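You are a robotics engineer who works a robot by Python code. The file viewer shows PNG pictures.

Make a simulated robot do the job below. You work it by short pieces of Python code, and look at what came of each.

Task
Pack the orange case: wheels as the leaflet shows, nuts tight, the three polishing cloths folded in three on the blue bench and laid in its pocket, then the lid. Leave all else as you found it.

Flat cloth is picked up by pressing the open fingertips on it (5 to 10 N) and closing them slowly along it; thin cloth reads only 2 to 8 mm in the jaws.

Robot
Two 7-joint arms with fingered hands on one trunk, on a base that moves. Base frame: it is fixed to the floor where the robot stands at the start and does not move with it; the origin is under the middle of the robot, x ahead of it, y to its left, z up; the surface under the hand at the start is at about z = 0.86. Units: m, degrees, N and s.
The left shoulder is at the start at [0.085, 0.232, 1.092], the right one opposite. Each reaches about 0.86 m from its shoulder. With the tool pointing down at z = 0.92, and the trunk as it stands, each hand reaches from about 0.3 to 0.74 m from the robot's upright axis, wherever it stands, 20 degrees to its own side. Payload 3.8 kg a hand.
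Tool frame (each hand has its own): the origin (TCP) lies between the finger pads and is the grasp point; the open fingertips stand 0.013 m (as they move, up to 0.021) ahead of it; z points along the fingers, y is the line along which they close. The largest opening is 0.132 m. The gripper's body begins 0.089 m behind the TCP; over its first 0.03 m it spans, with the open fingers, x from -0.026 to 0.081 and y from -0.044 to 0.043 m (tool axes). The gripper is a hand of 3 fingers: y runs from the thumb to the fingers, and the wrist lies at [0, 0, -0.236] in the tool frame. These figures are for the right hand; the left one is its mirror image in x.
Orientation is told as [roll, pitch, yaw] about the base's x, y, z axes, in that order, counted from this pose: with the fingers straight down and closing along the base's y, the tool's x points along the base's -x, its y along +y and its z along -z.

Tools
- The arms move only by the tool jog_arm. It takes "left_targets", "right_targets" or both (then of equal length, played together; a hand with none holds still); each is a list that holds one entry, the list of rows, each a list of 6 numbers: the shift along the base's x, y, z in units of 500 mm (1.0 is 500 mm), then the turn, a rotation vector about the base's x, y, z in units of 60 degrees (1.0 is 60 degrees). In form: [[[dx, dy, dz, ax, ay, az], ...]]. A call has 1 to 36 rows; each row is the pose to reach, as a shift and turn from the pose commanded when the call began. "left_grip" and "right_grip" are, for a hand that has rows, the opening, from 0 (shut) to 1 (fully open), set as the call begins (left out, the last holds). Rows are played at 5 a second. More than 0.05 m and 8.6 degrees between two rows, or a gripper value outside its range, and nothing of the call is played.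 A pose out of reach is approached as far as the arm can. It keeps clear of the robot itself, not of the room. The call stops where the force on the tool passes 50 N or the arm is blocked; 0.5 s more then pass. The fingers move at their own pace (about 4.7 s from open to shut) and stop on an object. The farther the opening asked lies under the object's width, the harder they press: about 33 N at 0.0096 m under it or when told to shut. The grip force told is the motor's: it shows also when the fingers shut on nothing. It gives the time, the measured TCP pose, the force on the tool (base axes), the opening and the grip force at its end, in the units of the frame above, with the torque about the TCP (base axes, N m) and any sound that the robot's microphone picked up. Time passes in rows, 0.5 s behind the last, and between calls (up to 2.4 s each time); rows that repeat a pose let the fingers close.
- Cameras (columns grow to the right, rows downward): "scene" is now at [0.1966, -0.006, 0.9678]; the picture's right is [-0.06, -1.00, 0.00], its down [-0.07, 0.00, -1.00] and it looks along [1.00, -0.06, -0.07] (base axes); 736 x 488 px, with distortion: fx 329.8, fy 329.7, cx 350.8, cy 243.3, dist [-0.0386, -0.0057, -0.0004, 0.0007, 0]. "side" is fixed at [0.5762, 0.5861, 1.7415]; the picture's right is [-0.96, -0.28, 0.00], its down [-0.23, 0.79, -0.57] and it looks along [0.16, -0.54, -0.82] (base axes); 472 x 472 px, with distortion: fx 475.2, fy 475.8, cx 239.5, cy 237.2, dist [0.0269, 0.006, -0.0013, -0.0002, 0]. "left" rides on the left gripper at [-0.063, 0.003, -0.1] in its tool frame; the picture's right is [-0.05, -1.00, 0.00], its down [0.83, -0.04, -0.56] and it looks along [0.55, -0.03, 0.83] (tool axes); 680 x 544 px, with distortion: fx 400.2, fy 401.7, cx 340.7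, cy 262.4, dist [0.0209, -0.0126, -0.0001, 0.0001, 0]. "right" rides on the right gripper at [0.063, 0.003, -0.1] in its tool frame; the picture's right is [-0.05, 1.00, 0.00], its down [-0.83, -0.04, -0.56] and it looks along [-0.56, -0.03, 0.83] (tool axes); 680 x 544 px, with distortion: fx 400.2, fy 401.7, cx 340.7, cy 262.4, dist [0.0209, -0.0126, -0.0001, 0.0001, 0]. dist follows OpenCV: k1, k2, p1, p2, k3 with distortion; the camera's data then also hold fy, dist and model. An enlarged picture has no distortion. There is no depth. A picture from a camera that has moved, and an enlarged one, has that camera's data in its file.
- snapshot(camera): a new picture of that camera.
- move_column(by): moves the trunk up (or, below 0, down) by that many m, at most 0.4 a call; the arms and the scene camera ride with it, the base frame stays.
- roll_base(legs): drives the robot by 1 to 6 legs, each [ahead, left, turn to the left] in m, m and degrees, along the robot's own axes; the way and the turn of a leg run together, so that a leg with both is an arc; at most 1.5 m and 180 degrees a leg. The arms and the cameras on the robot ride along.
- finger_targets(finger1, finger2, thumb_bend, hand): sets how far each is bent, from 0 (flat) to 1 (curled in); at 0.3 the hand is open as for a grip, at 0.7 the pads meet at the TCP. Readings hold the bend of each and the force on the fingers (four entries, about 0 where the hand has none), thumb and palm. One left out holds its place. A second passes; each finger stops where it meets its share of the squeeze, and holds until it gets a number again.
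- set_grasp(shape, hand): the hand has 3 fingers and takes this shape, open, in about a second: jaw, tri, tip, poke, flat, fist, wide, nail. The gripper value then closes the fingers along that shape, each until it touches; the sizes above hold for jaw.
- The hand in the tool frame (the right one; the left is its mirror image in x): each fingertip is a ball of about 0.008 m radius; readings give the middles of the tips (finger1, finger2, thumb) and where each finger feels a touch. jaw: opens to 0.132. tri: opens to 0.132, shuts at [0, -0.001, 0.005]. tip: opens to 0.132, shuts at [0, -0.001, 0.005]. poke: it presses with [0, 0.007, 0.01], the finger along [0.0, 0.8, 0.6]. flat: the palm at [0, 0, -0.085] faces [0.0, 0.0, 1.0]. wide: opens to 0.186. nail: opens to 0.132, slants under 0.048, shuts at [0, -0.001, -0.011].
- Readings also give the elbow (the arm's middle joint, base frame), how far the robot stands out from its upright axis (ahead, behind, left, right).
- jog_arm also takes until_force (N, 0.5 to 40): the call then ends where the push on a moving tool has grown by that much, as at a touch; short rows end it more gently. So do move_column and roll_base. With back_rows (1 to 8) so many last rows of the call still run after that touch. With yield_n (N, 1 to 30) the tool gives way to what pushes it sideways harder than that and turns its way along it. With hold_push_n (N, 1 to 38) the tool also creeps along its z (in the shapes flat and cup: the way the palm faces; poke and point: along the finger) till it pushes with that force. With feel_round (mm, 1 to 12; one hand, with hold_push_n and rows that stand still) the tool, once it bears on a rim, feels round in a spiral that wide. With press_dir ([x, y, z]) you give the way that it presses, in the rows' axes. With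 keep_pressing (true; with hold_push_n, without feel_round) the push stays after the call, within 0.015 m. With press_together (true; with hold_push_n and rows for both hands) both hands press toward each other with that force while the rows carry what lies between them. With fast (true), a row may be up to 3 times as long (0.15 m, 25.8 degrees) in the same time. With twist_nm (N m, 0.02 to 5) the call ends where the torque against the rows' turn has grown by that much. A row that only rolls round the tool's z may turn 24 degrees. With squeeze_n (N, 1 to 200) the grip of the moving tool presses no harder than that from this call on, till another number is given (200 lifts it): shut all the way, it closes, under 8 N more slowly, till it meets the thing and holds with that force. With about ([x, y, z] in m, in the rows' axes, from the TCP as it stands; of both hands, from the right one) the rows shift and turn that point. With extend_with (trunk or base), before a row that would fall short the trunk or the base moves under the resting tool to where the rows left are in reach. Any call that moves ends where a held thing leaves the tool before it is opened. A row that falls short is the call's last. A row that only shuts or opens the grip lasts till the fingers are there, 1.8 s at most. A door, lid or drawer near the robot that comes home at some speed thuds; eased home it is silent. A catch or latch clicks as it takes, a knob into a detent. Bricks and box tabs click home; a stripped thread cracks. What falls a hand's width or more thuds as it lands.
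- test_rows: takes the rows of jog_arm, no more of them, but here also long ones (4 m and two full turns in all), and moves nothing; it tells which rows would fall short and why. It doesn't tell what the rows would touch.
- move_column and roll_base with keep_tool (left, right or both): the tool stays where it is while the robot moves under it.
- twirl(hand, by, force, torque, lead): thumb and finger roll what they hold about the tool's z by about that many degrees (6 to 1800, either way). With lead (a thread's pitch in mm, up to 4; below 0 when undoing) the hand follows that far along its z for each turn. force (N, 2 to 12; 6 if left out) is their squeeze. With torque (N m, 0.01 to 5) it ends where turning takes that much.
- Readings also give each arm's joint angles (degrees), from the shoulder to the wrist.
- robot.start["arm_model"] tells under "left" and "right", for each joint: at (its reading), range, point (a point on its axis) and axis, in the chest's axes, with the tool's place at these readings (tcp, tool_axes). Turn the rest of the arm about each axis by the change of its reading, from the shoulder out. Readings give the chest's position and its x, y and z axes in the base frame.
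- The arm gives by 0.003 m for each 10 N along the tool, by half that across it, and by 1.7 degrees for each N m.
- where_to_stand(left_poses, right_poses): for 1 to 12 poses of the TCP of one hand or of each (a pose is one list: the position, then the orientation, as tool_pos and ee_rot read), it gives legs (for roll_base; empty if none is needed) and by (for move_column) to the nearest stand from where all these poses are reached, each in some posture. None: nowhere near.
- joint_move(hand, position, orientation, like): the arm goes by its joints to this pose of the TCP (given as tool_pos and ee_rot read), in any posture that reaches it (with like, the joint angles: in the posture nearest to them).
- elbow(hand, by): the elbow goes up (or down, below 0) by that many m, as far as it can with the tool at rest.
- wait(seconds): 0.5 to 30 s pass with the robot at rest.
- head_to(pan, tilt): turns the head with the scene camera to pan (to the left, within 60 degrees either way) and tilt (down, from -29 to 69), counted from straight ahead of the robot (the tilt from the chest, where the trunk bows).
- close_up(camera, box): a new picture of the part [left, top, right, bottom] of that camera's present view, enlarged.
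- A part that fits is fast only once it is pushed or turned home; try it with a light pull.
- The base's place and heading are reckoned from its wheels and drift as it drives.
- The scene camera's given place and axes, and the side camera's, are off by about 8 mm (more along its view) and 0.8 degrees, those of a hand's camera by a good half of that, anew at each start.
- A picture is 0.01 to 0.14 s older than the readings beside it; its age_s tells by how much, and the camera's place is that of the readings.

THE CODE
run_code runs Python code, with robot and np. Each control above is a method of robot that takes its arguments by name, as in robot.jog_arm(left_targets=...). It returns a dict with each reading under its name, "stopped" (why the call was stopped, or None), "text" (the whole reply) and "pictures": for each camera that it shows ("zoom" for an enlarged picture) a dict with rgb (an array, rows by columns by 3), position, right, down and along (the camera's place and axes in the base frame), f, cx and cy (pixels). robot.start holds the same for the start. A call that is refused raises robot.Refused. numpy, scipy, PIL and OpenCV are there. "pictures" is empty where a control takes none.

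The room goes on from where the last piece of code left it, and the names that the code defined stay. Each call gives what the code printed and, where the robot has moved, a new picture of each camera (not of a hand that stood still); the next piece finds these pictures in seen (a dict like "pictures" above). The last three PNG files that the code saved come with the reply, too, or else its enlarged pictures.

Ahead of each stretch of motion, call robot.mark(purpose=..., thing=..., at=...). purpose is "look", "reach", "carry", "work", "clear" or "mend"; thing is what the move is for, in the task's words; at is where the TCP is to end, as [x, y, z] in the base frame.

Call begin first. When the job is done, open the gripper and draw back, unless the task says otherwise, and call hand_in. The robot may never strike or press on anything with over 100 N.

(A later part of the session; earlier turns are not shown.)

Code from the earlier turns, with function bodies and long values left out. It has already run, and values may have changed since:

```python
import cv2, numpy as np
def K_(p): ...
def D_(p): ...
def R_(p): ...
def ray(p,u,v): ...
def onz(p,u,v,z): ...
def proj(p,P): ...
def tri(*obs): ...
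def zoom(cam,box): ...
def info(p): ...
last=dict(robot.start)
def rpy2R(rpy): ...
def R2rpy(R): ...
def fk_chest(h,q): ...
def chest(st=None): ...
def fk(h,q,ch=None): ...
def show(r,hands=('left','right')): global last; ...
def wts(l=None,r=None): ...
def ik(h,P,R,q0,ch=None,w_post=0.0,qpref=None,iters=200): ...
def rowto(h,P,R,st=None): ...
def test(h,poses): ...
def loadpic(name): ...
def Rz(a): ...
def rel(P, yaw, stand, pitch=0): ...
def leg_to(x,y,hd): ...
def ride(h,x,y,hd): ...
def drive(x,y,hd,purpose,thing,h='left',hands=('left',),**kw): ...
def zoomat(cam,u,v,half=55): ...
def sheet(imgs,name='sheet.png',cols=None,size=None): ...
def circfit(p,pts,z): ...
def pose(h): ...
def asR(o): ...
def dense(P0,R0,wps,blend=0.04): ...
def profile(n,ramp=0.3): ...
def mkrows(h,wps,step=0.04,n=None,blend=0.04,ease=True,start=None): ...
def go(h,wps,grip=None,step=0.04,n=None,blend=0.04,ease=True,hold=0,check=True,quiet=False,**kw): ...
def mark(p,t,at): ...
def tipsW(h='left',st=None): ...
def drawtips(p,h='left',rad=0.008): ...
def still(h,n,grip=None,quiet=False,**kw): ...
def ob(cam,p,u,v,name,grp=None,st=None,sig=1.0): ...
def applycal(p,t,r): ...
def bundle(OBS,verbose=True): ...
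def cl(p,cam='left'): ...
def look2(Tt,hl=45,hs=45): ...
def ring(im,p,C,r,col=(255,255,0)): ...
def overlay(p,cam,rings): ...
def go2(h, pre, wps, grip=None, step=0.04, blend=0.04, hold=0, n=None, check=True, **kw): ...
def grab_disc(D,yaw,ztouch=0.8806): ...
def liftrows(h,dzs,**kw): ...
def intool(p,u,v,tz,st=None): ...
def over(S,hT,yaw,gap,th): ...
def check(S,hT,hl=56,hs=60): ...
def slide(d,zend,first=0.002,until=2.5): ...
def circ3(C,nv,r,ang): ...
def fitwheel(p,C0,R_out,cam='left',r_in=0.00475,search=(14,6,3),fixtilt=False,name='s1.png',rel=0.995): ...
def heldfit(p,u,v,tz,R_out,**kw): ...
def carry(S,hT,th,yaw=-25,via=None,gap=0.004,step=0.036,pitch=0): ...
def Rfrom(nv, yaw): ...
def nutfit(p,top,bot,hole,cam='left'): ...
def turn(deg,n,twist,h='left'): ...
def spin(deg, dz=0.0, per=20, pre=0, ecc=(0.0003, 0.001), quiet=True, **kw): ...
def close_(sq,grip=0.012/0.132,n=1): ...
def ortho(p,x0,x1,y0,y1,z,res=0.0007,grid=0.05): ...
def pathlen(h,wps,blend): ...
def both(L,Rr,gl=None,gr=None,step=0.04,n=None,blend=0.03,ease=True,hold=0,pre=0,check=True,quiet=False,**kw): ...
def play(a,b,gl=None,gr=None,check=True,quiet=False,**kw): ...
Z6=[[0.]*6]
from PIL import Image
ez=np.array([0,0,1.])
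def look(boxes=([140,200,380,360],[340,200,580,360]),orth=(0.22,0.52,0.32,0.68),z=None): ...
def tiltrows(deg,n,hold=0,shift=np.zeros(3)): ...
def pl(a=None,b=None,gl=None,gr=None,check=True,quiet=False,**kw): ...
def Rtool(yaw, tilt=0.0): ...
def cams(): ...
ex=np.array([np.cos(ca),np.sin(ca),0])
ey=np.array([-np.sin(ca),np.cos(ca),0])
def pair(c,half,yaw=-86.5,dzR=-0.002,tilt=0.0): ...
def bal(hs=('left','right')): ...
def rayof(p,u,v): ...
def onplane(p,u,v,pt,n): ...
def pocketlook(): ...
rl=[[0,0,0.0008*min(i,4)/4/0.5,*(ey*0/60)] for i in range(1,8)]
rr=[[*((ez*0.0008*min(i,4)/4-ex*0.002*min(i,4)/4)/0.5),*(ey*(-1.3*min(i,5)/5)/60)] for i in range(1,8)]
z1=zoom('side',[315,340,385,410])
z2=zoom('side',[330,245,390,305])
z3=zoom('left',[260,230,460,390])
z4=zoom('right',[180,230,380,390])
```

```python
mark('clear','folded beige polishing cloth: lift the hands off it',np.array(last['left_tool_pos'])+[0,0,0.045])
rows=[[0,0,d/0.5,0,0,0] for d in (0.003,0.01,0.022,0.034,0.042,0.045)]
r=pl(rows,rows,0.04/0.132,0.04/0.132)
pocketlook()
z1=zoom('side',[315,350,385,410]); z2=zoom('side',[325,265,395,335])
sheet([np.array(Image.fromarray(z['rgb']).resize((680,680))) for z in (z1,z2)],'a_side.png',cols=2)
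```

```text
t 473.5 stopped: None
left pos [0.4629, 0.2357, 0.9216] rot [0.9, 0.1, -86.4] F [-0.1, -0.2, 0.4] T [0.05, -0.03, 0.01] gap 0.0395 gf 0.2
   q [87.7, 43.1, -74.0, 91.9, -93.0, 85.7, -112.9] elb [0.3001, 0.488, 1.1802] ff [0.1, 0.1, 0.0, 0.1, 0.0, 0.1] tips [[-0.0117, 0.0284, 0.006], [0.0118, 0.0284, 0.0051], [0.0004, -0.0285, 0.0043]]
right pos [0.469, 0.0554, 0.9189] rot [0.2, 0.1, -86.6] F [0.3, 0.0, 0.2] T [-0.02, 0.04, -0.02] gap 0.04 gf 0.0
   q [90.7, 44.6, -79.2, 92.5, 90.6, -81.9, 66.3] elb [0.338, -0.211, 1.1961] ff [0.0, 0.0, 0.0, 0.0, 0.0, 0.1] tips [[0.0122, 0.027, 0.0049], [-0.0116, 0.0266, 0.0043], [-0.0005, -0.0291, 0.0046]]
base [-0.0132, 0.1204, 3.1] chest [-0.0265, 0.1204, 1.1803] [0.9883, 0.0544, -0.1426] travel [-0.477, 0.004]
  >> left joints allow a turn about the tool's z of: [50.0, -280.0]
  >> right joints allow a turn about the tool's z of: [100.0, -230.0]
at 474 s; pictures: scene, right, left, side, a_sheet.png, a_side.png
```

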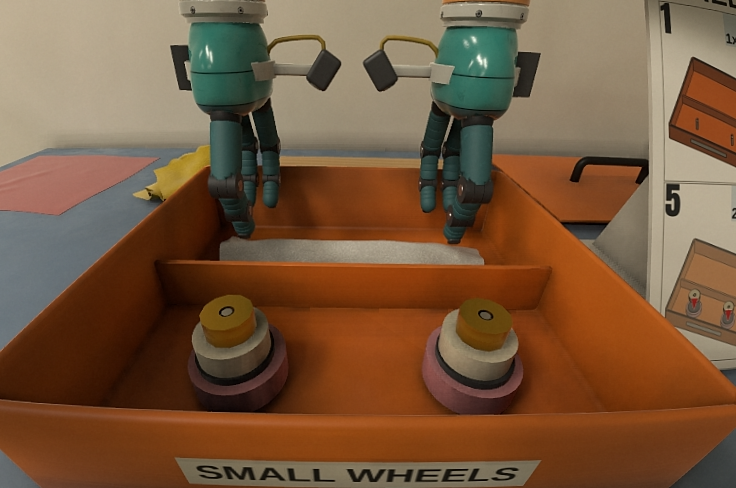

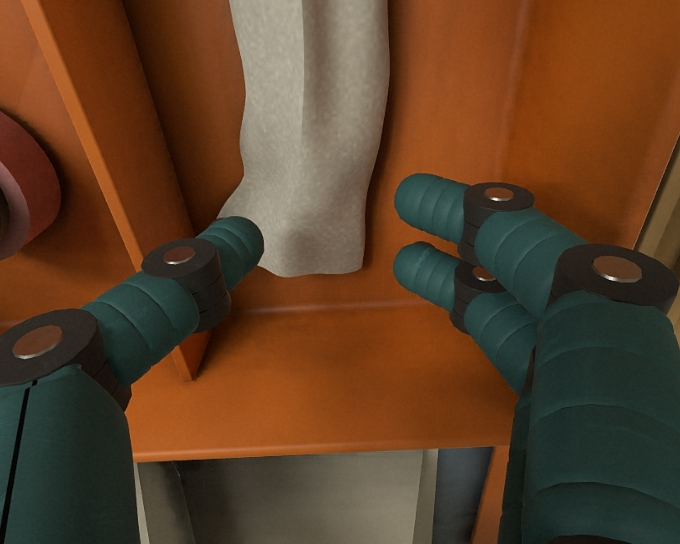

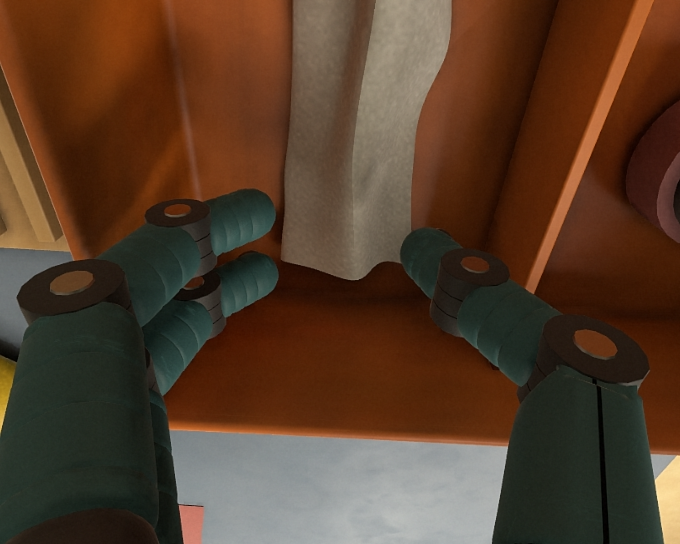

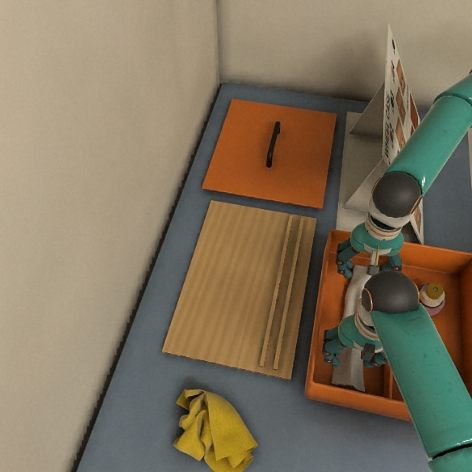

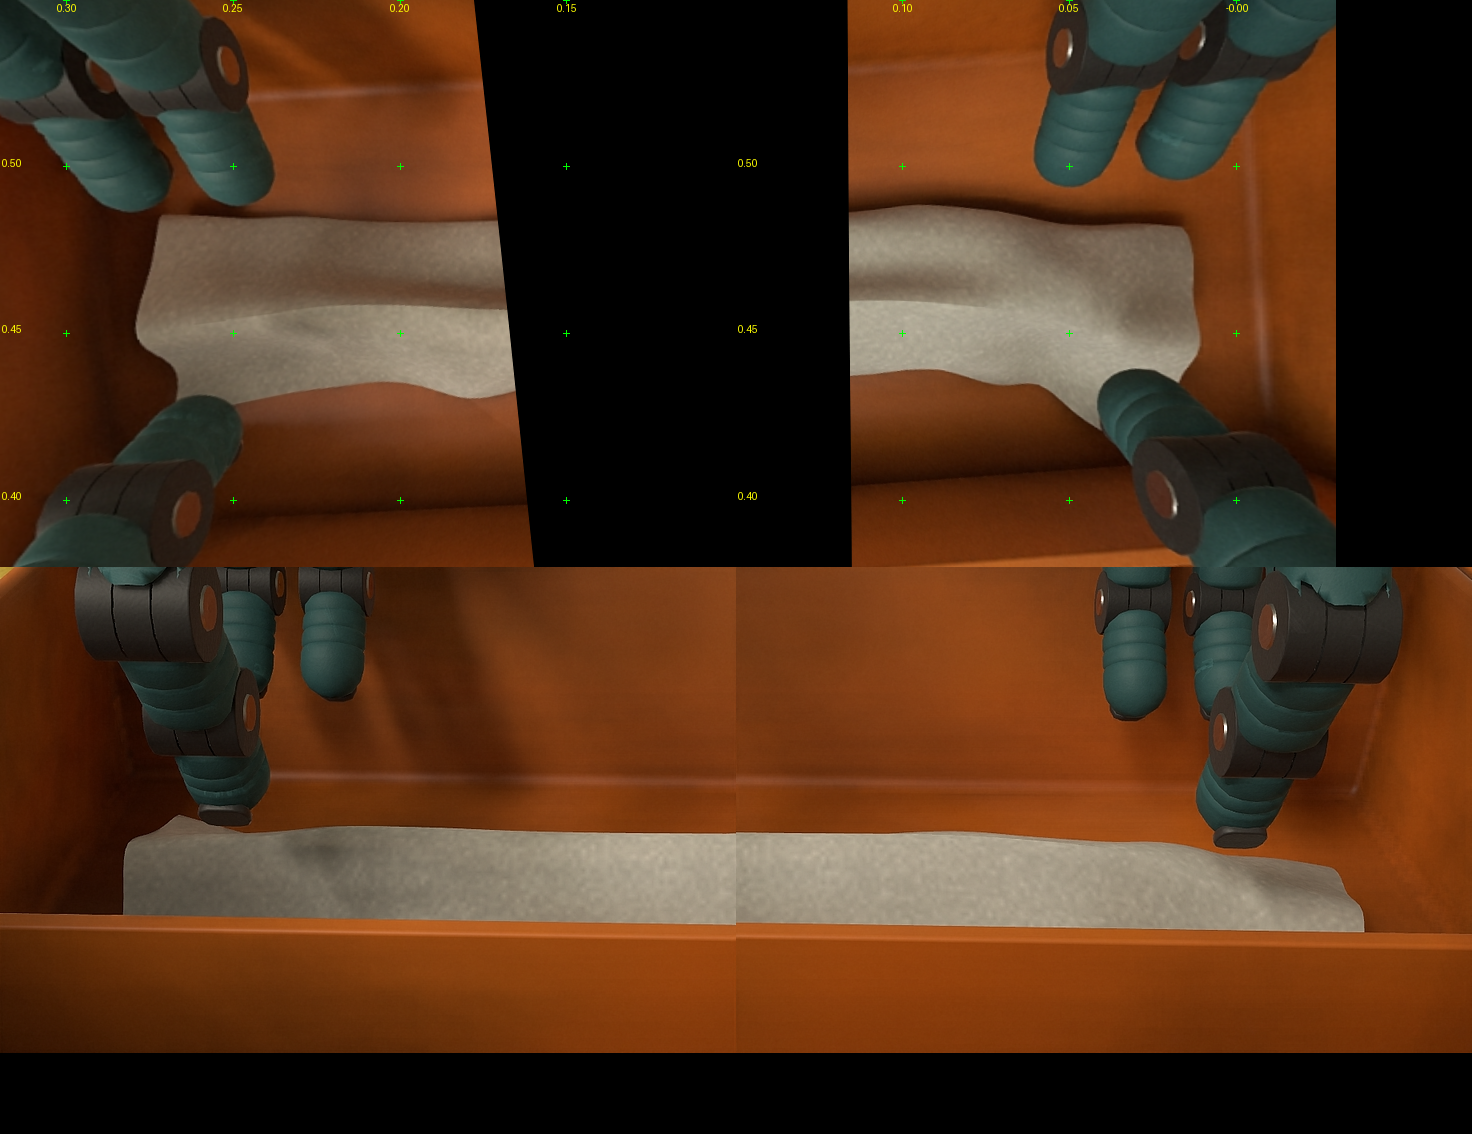

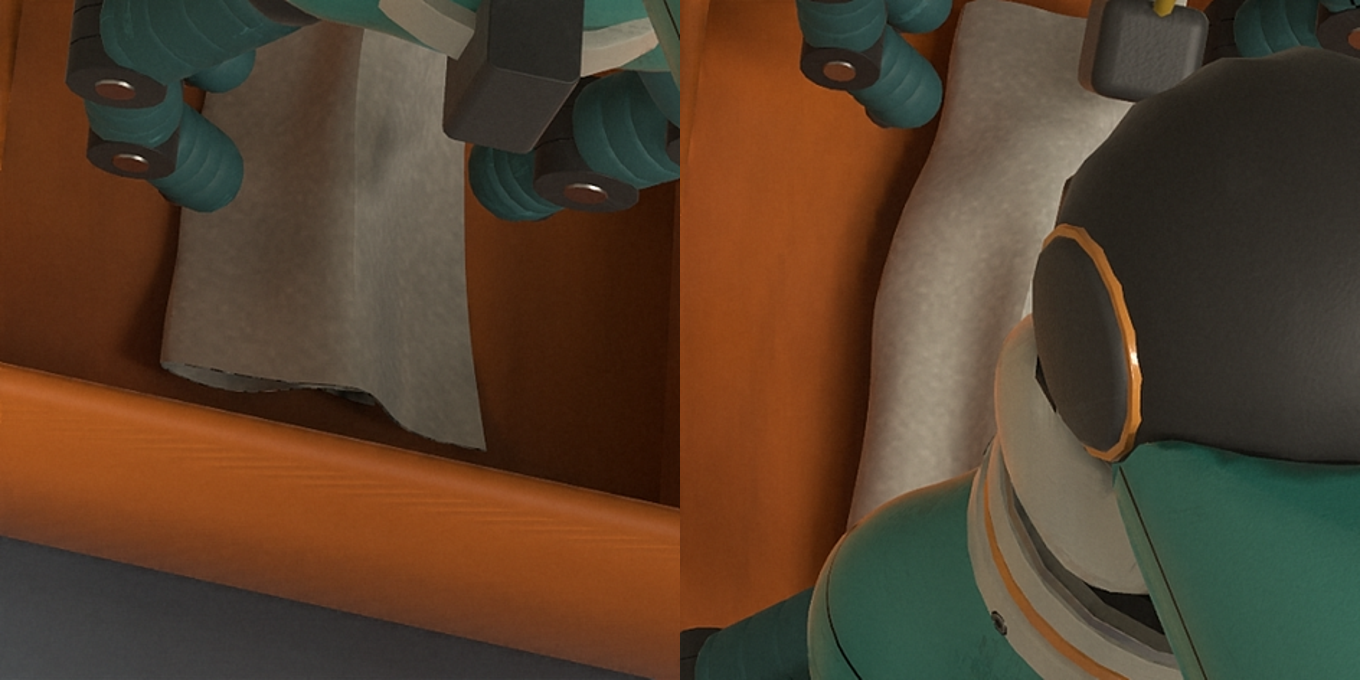

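```python
S,Lc,Rc=cams()
zS1=cl(zoom('scene',[205,220,285,273]),'scene'); zS2=cl(zoom('scene',[420,225,500,278]),'scene')
zL=cl(zoom('left',[250,180,430,324]),'left'); zR=cl(zoom('right',[220,180,400,324]),'right')
sheet([zS1['rgb'],zS2['rgb'],zL['rgb'],zR['rgb']],'a_sheet.png',cols=2)
print('apex L',tri((S,234,237),(Lc,281,261)),'apex R',tri((S,477,250),(Rc,362,268)))
print('crest L',tri((S,221,243),(Lc,355,280)))
```

```text
apex L (array([0.4852, 0.2719, 0.8733]), [0.0002, 0.0002]) apex R (array([0.4827, 0.0118, 0.8701]), [0.0023, 0.0023])
crest L (array([0.4512, 0.2702, 0.8861]), [0.0007, 0.0007])
at 474 s; pictures: a_sheet.png
```

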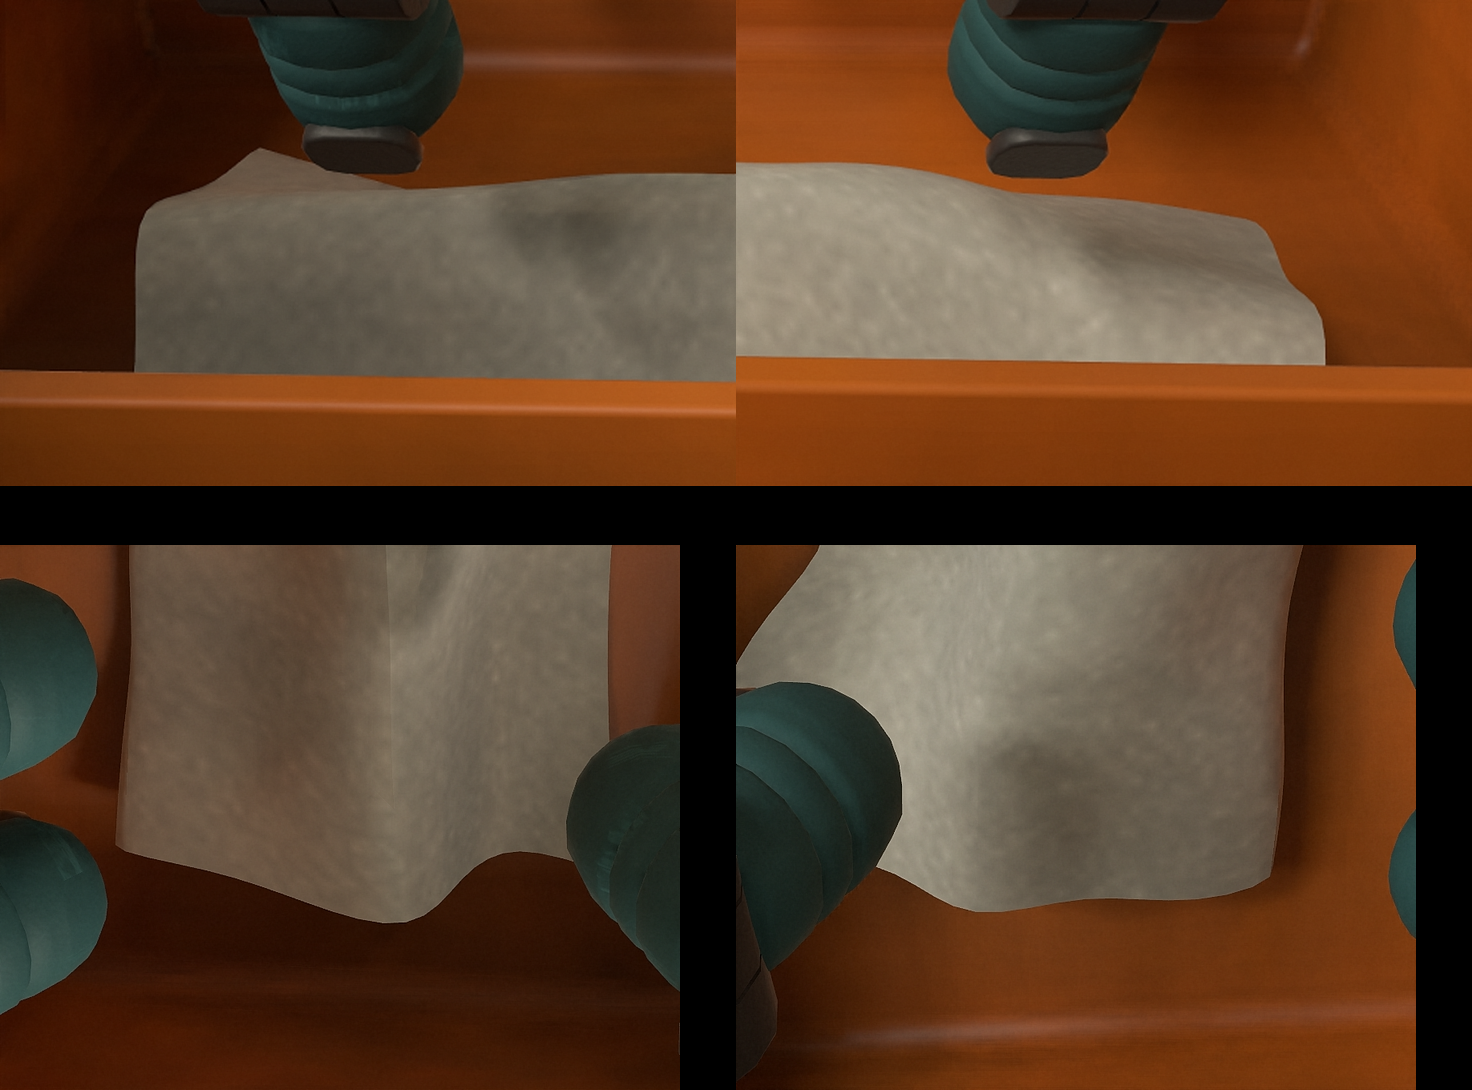

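```python
tL=np.array([0.4555,0.247,0.8805]); tR=np.array([0.459,0.066,0.8775])
mark('mend','folded beige polishing cloth: take its crest to free the rolled-in edge',tL)
r=both([(tL+[0.001,-0.001,0.022],Rtool(-88,0)),(tL,Rtool(-88.5,0))],[(tR+[0.001,-0.001,0.022],Rtool(-88,0)),(tR,Rtool(-88.5,0))],step=0.012,blend=0.01,quiet=True)
r=pl(Z6*5,Z6*5,0.018/0.132,0.018/0.132,squeeze_n=7)
pocketlook()
```

```text
stopped None [0.4556, 0.247, 0.8807] [0.4593, 0.0661, 0.8767] [-0.5, -0.4, 0.8] [0.6, 0.0, 0.8]
t 477.2 stopped: None
left pos [0.4558, 0.2473, 0.8796] rot [-0.1, 0.0, -88.4] F [-0.3, -0.6, 1.0] T [0.09, -0.05, 0.03] gap 0.0145 gf 0.8
   q [83.6, 43.4, -75.9, 92.0, -95.5, 82.5, -115.7] elb [0.2954, 0.4949, 1.158] ff [0.0, 0.0, 0.1, 0.0, 0.1, 0.0] tips [[-0.0131, 0.0158, 0.0052], [0.0116, 0.0134, 0.0053], [0.0004, -0.0145, 0.003]]
right pos [0.4591, 0.0663, 0.8766] rot [0.1, 0.0, -88.7] F [0.2, 0.0, 0.5] T [0.0, 0.03, -0.02] gap 0.014 gf 0.9
   q [87.3, 41.6, -81.0, 92.2, 86.6, -78.9, 70.6] elb [0.34, -0.2021, 1.171] ff [0.1, 0.0, 0.1, 0.1, 0.0, 0.0] tips [[0.0118, 0.0134, 0.0054], [-0.0118, 0.0155, 0.0054], [-0.0008, -0.0145, 0.0026]]
base [-0.0132, 0.1204, 3.1] chest [-0.0265, 0.1204, 1.1803] [0.9883, 0.0544, -0.1425] travel [-0.477, 0.004]
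  >> left joints allow a turn about the tool's z of: [50.0, -290.0]
  >> right joints allow a turn about the tool's z of: [100.0, -240.0]
at 477 s; pictures: scene, right, left, side, a_sheet.png
```

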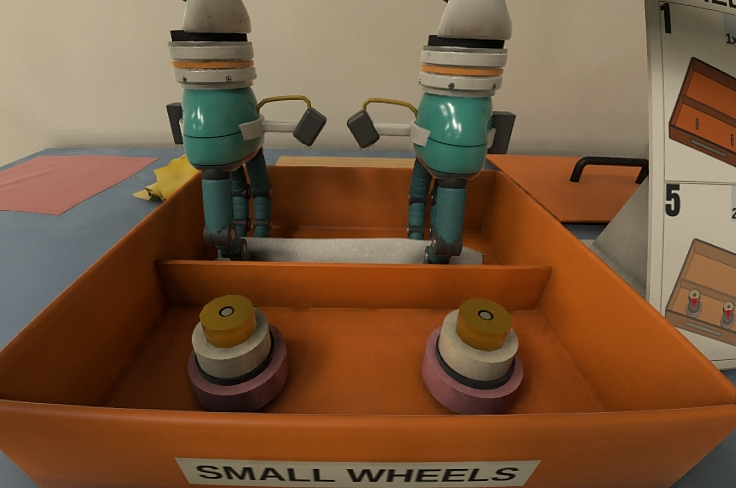

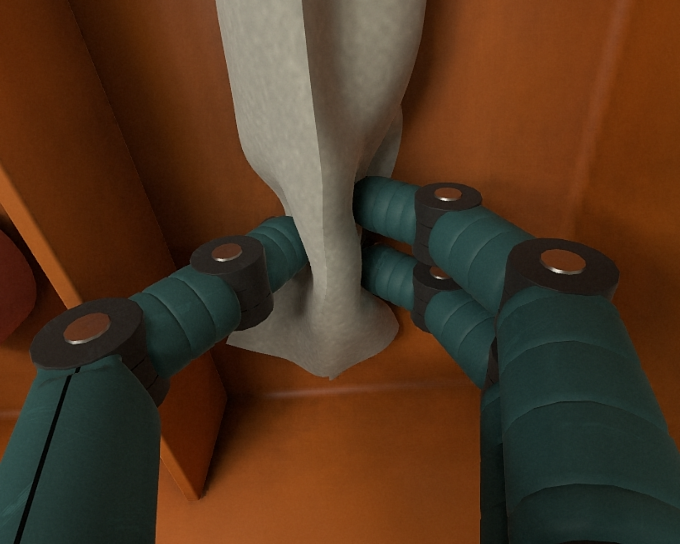

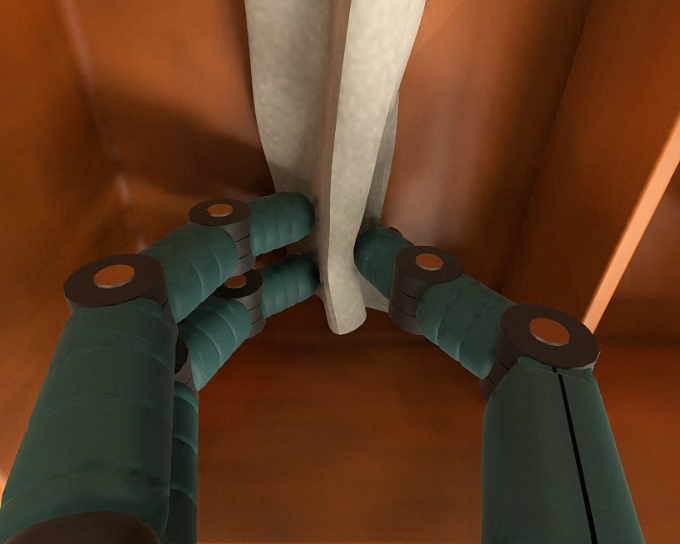

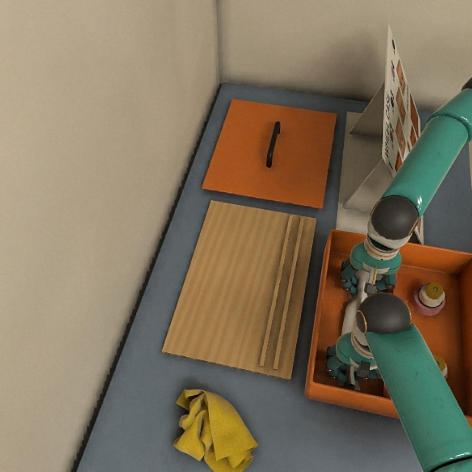

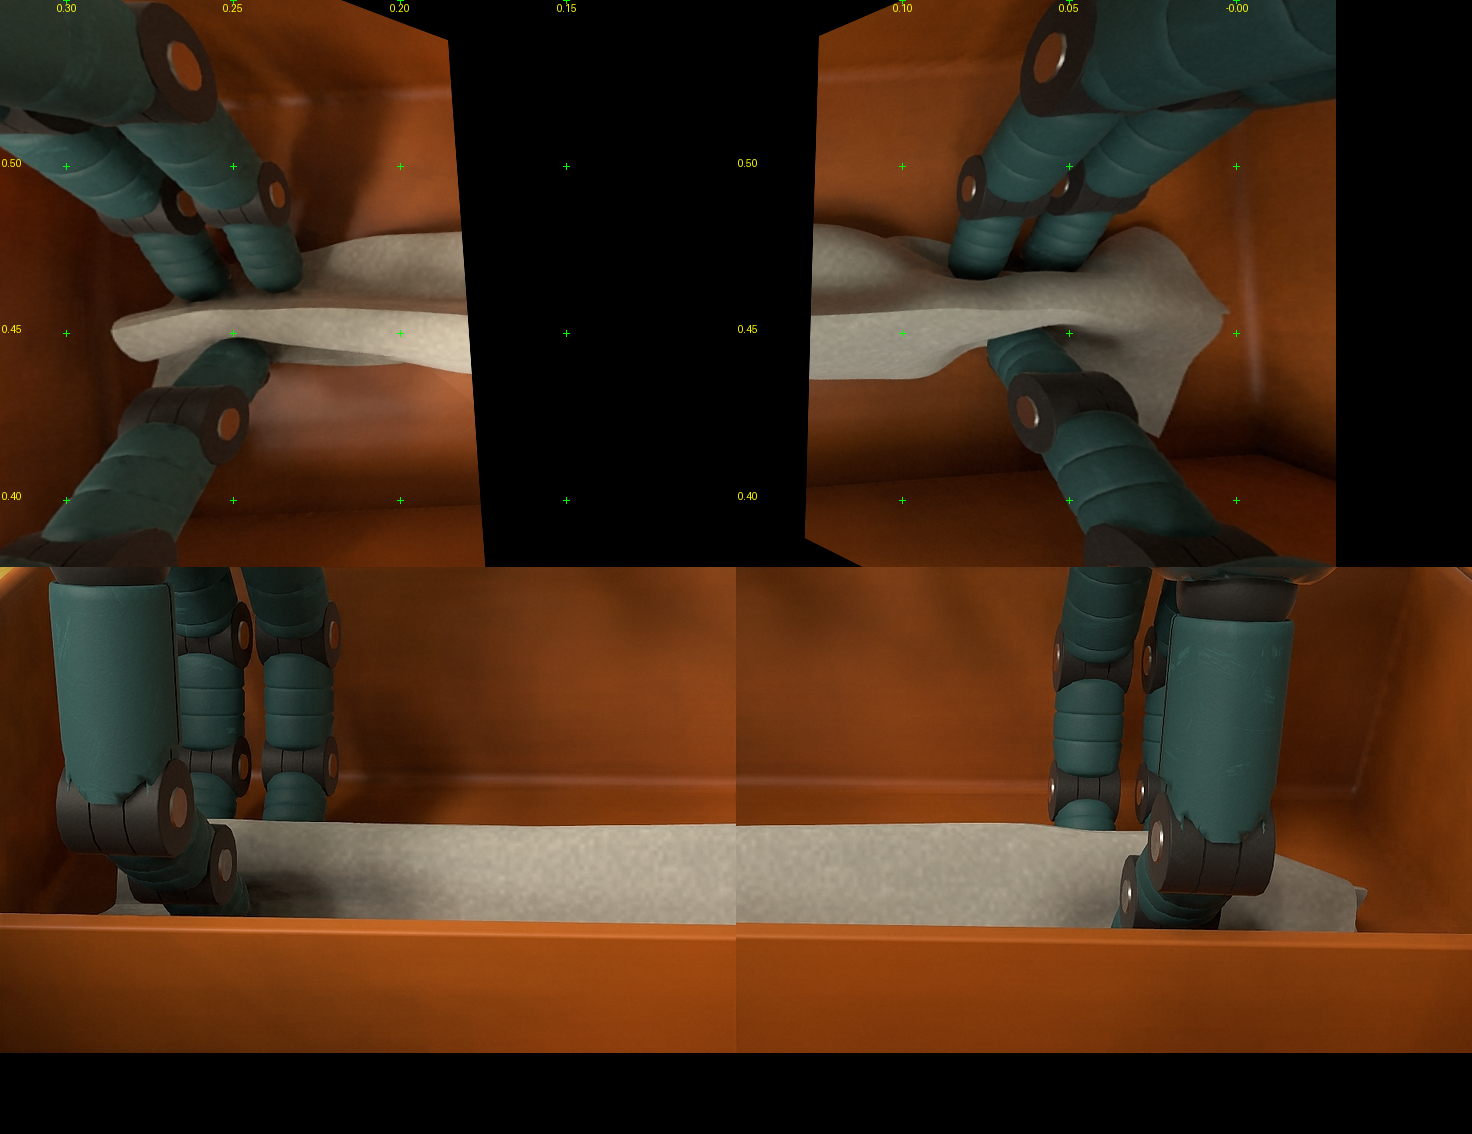

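```python
mark('mend','folded beige polishing cloth: lift it so that the edge drops out',np.array(last['left_tool_pos'])+[0,0,0.07])
offs=[0,0,0,0,0,0.003,0.01,0.022,0.038,0.054,0.065,0.07]
rows=[[*((ez*d+ex*0.006*d/0.07)/0.5),0,0,0] for d in offs]
r=pl(rows,rows,0,0,squeeze_n=6)
z1=zoom('scene',[180,140,380,273]); z2=zoom('scene',[330,140,530,273]); z3=zoom('side',[325,330,395,400])
sheet([z['rgb'] for z in (z1,z2,z3)],'a_sheet.png',cols=2)
```

```text
t 480.0 stopped: None
left pos [0.4611, 0.2479, 0.95] rot [-0.1, 0.1, -88.4] F [-0.2, -0.3, 0.5] T [0.04, -0.05, 0.0] gap 0.0088 gf 5.6
   q [89.4, 45.6, -72.3, 92.5, -89.7, 88.6, -116.3] elb [0.2958, 0.4969, 1.194] ff [0.1, 0.0, 0.0, 0.0, 0.0, 0.1] tips [[-0.0119, 0.0096, 0.0039], [0.0121, 0.0108, 0.004], [-0.0002, -0.0081, 0.004]]
right pos [0.4646, 0.067, 0.947] rot [0.2, 0.0, -88.7] F [0.3, 0.1, 0.2] T [-0.03, 0.06, -0.03] gap 0.0097 gf 6.0
   q [93.5, 44.0, -77.9, 92.8, 92.8, -84.5, 69.8] elb [0.3401, -0.2041, 1.2099] ff [0.1, 0.0, 0.0, 0.1, 0.0, 0.0] tips [[0.0117, 0.0105, 0.0042], [-0.0116, 0.0091, 0.0045], [0.0003, -0.0103, 0.0014]]
base [-0.0132, 0.1204, 3.1] chest [-0.0264, 0.1204, 1.1802] [0.9882, 0.0544, -0.1433] travel [-0.477, 0.004]
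  >> left joints allow a turn about the tool's z of: [50.0, -290.0]
  >> right joints allow a turn about the tool's z of: [100.0, -240.0]
at 480 s; pictures: scene, right, left, side, a_sheet.png
```

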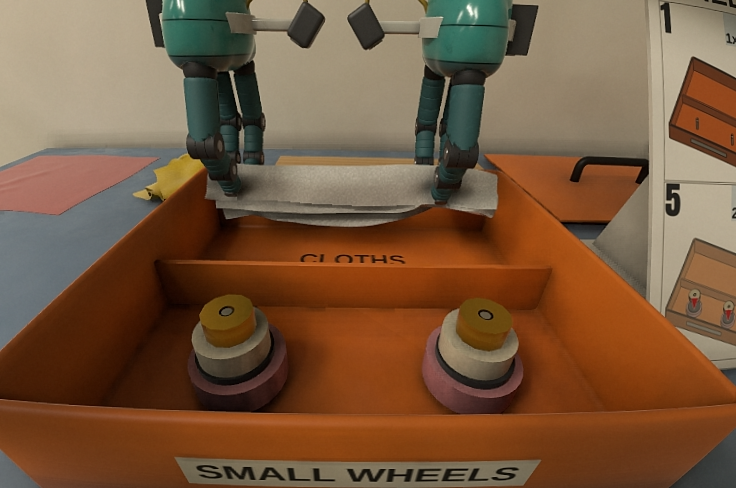

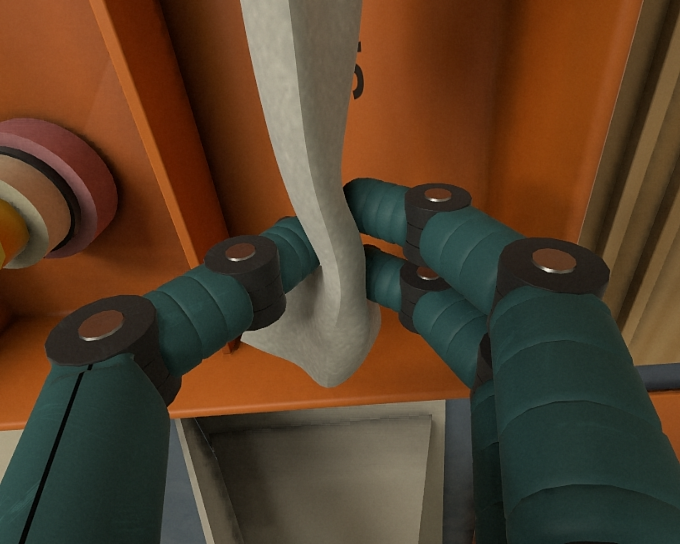

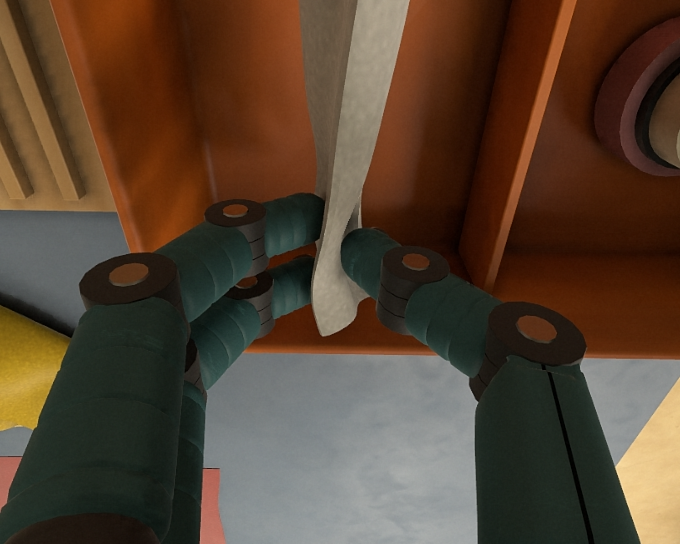

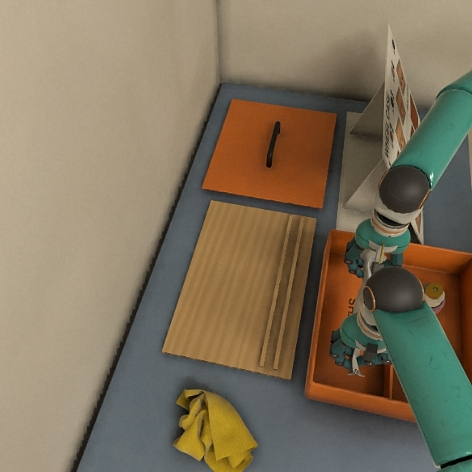

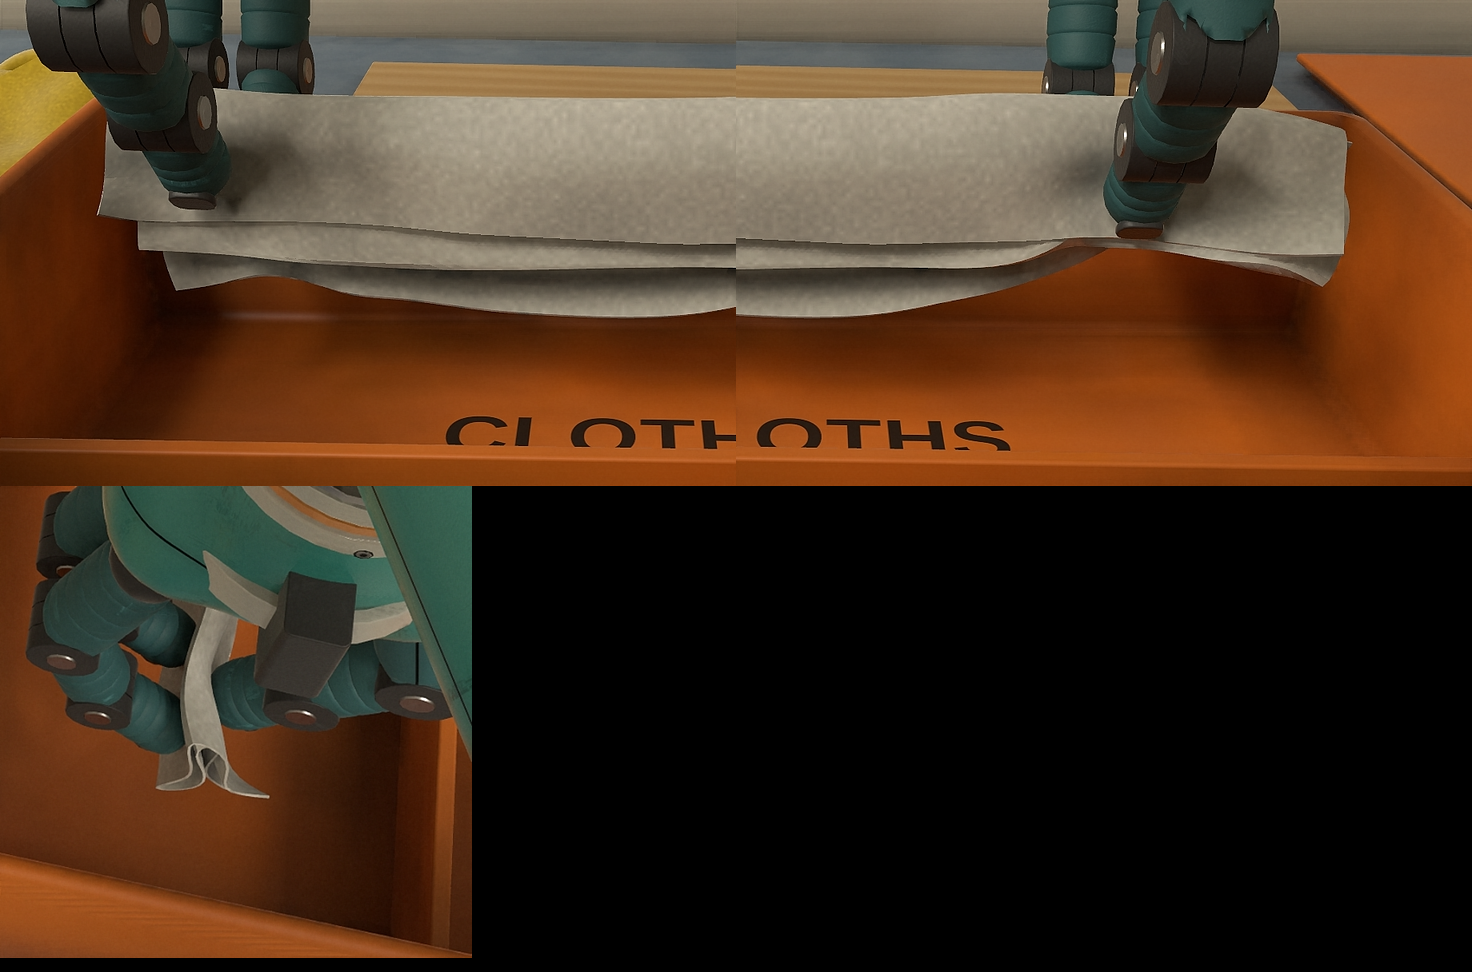

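```python
z3=zoom('side',[343,359,371,387]); 
Image.fromarray(z3['rgb']).resize((944,944),Image.LANCZOS).save('a_sheet.png')
```

```text
at 480 s; pictures: a_sheet.png
```

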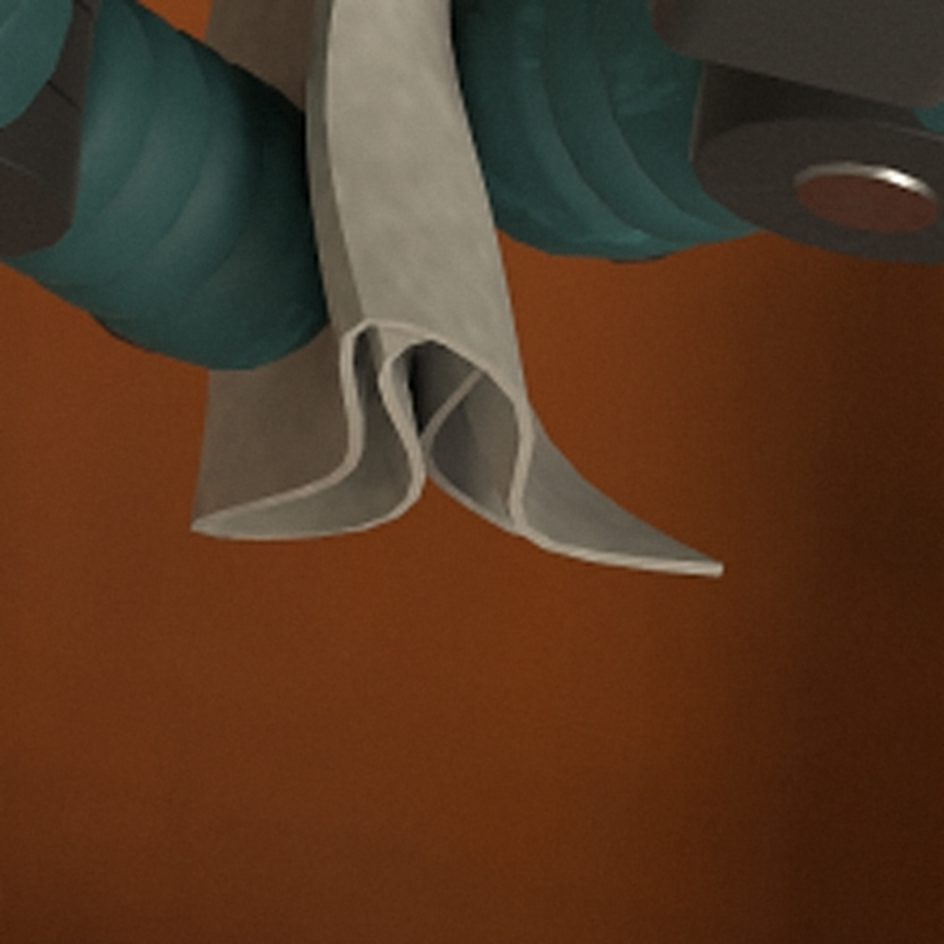

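```python
S,Lc,Rc=cams()
mid=(np.array(last['left_tool_pos'])+np.array(last['right_tool_pos']))/2
print('lowest',onplane(S,345,226,mid+ex*0.008,ex),'near fold',onplane(S,345,213,mid-ex*0.008,ex),'flap',onplane(S,345,206,mid-ex*0.015,ex))
mark('carry','folded beige polishing cloth: lay it in the CLOTHS pocket',np.array(last['left_tool_pos'])-[0.002,0,0.024])
fs=[0.2,0.55,0.85,1]
rl=[[*(np.array([-0.002,0,-0.024])*f/0.5),0,0,0] for f in fs]; rr=[[*(np.array([0.004,0,-0.024])*f/0.5),0,0,0] for f in fs]
r=pl(rl,rr,quiet=True)
mark('clear','folded beige polishing cloth: let go',last['left_tool_pos'])
r=pl(Z6*5,Z6*5,0.046/0.132,0.046/0.132)
pocketlook()
z1=zoom('side',[315,350,385,410]); z2=zoom('side',[325,265,395,335])
sheet([np.array(Image.fromarray(z['rgb']).resize((680,680))) for z in (z1,z2)],'a_side.png',cols=2)
```

```text
lowest [0.4713 0.1499 0.8998] near fold [0.4553 0.1491 0.9221] flap [0.4484 0.1487 0.9324]
t 481.2 stopped: None
left pos [0.4595, 0.2483, 0.9258] rot [-0.1, 0.1, -88.4] F [-0.3, -0.5, 0.7] T [0.08, -0.06, 0.02] gap 0.0088 gf 5.8
   q [87.4, 45.0, -73.4, 92.6, -91.7, 86.6, -116.1] elb [0.2958, 0.497, 1.1819] ff [0.0, 0.0, 0.0, 0.1, 0.0, 0.0] tips [[-0.0119, 0.0096, 0.0039], [0.0121, 0.0108, 0.004], [-0.0002, -0.0081, 0.004]]
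right pos [0.4685, 0.0668, 0.9224] rot [0.1, 0.0, -88.7] F [0.4, 0.0, 0.3] T [-0.01, 0.06, -0.02] gap 0.0097 gf 5.8
   q [91.4, 42.8, -78.9, 91.4, 90.7, -82.7, 69.2] elb [0.3411, -0.201, 1.1961] ff [0.0, 0.0, 0.0, 0.1, 0.1, 0.1] tips [[0.0117, 0.0105, 0.0042], [-0.0116, 0.0091, 0.0045], [0.0003, -0.0103, 0.0014]]
base [-0.0132, 0.1204, 3.1] chest [-0.0263, 0.1204, 1.1802] [0.9882, 0.0544, -0.1434] travel [-0.477, 0.004]
  >> left joints allow a turn about the tool's z of: [50.0, -290.0]
  >> right joints allow a turn about the tool's z of: [100.0, -240.0]
t 483.1 stopped: None
left pos [0.4596, 0.2483, 0.9259] rot [-0.1, 0.1, -88.4] F [-0.4, -0.5, 0.6] T [0.09, -0.08, 0.02] gap 0.0447 gf 0.0
   q [87.4, 45.0, -73.4, 92.6, -91.7, 86.6, -116.1] elb [0.2958, 0.497, 1.1819] ff [0.0, 0.1, 0.0, 0.0, 0.0, 0.0] tips [[-0.0125, 0.0314, 0.0047], [0.0125, 0.0302, 0.0048], [0.0001, -0.0318, 0.0036]]
right pos [0.4686, 0.0669, 0.9227] rot [0.2, 0.0, -88.7] F [0.3, 0.0, 0.4] T [-0.02, 0.05, -0.03] gap 0.0447 gf 0.0
   q [91.4, 42.9, -78.8, 91.4, 90.7, -82.7, 69.2] elb [0.3411, -0.201, 1.1961] ff [0.0, 0.0, 0.0, 0.0, 0.0, 0.0] tips [[0.0123, 0.0315, 0.0045], [-0.0125, 0.0306, 0.0061], [-0.0001, -0.0321, 0.0045]]
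base [-0.0132, 0.1204, 3.1] chest [-0.0263, 0.1204, 1.1802] [0.9882, 0.0544, -0.1434] travel [-0.477, 0.004]
  >> left joints allow a turn about the tool's z of: [50.0, -290.0]
  >> right joints allow a turn about the tool's z of: [100.0, -240.0]
at 483 s; pictures: scene, right, left, side, a_sheet.png, a_side.png
```

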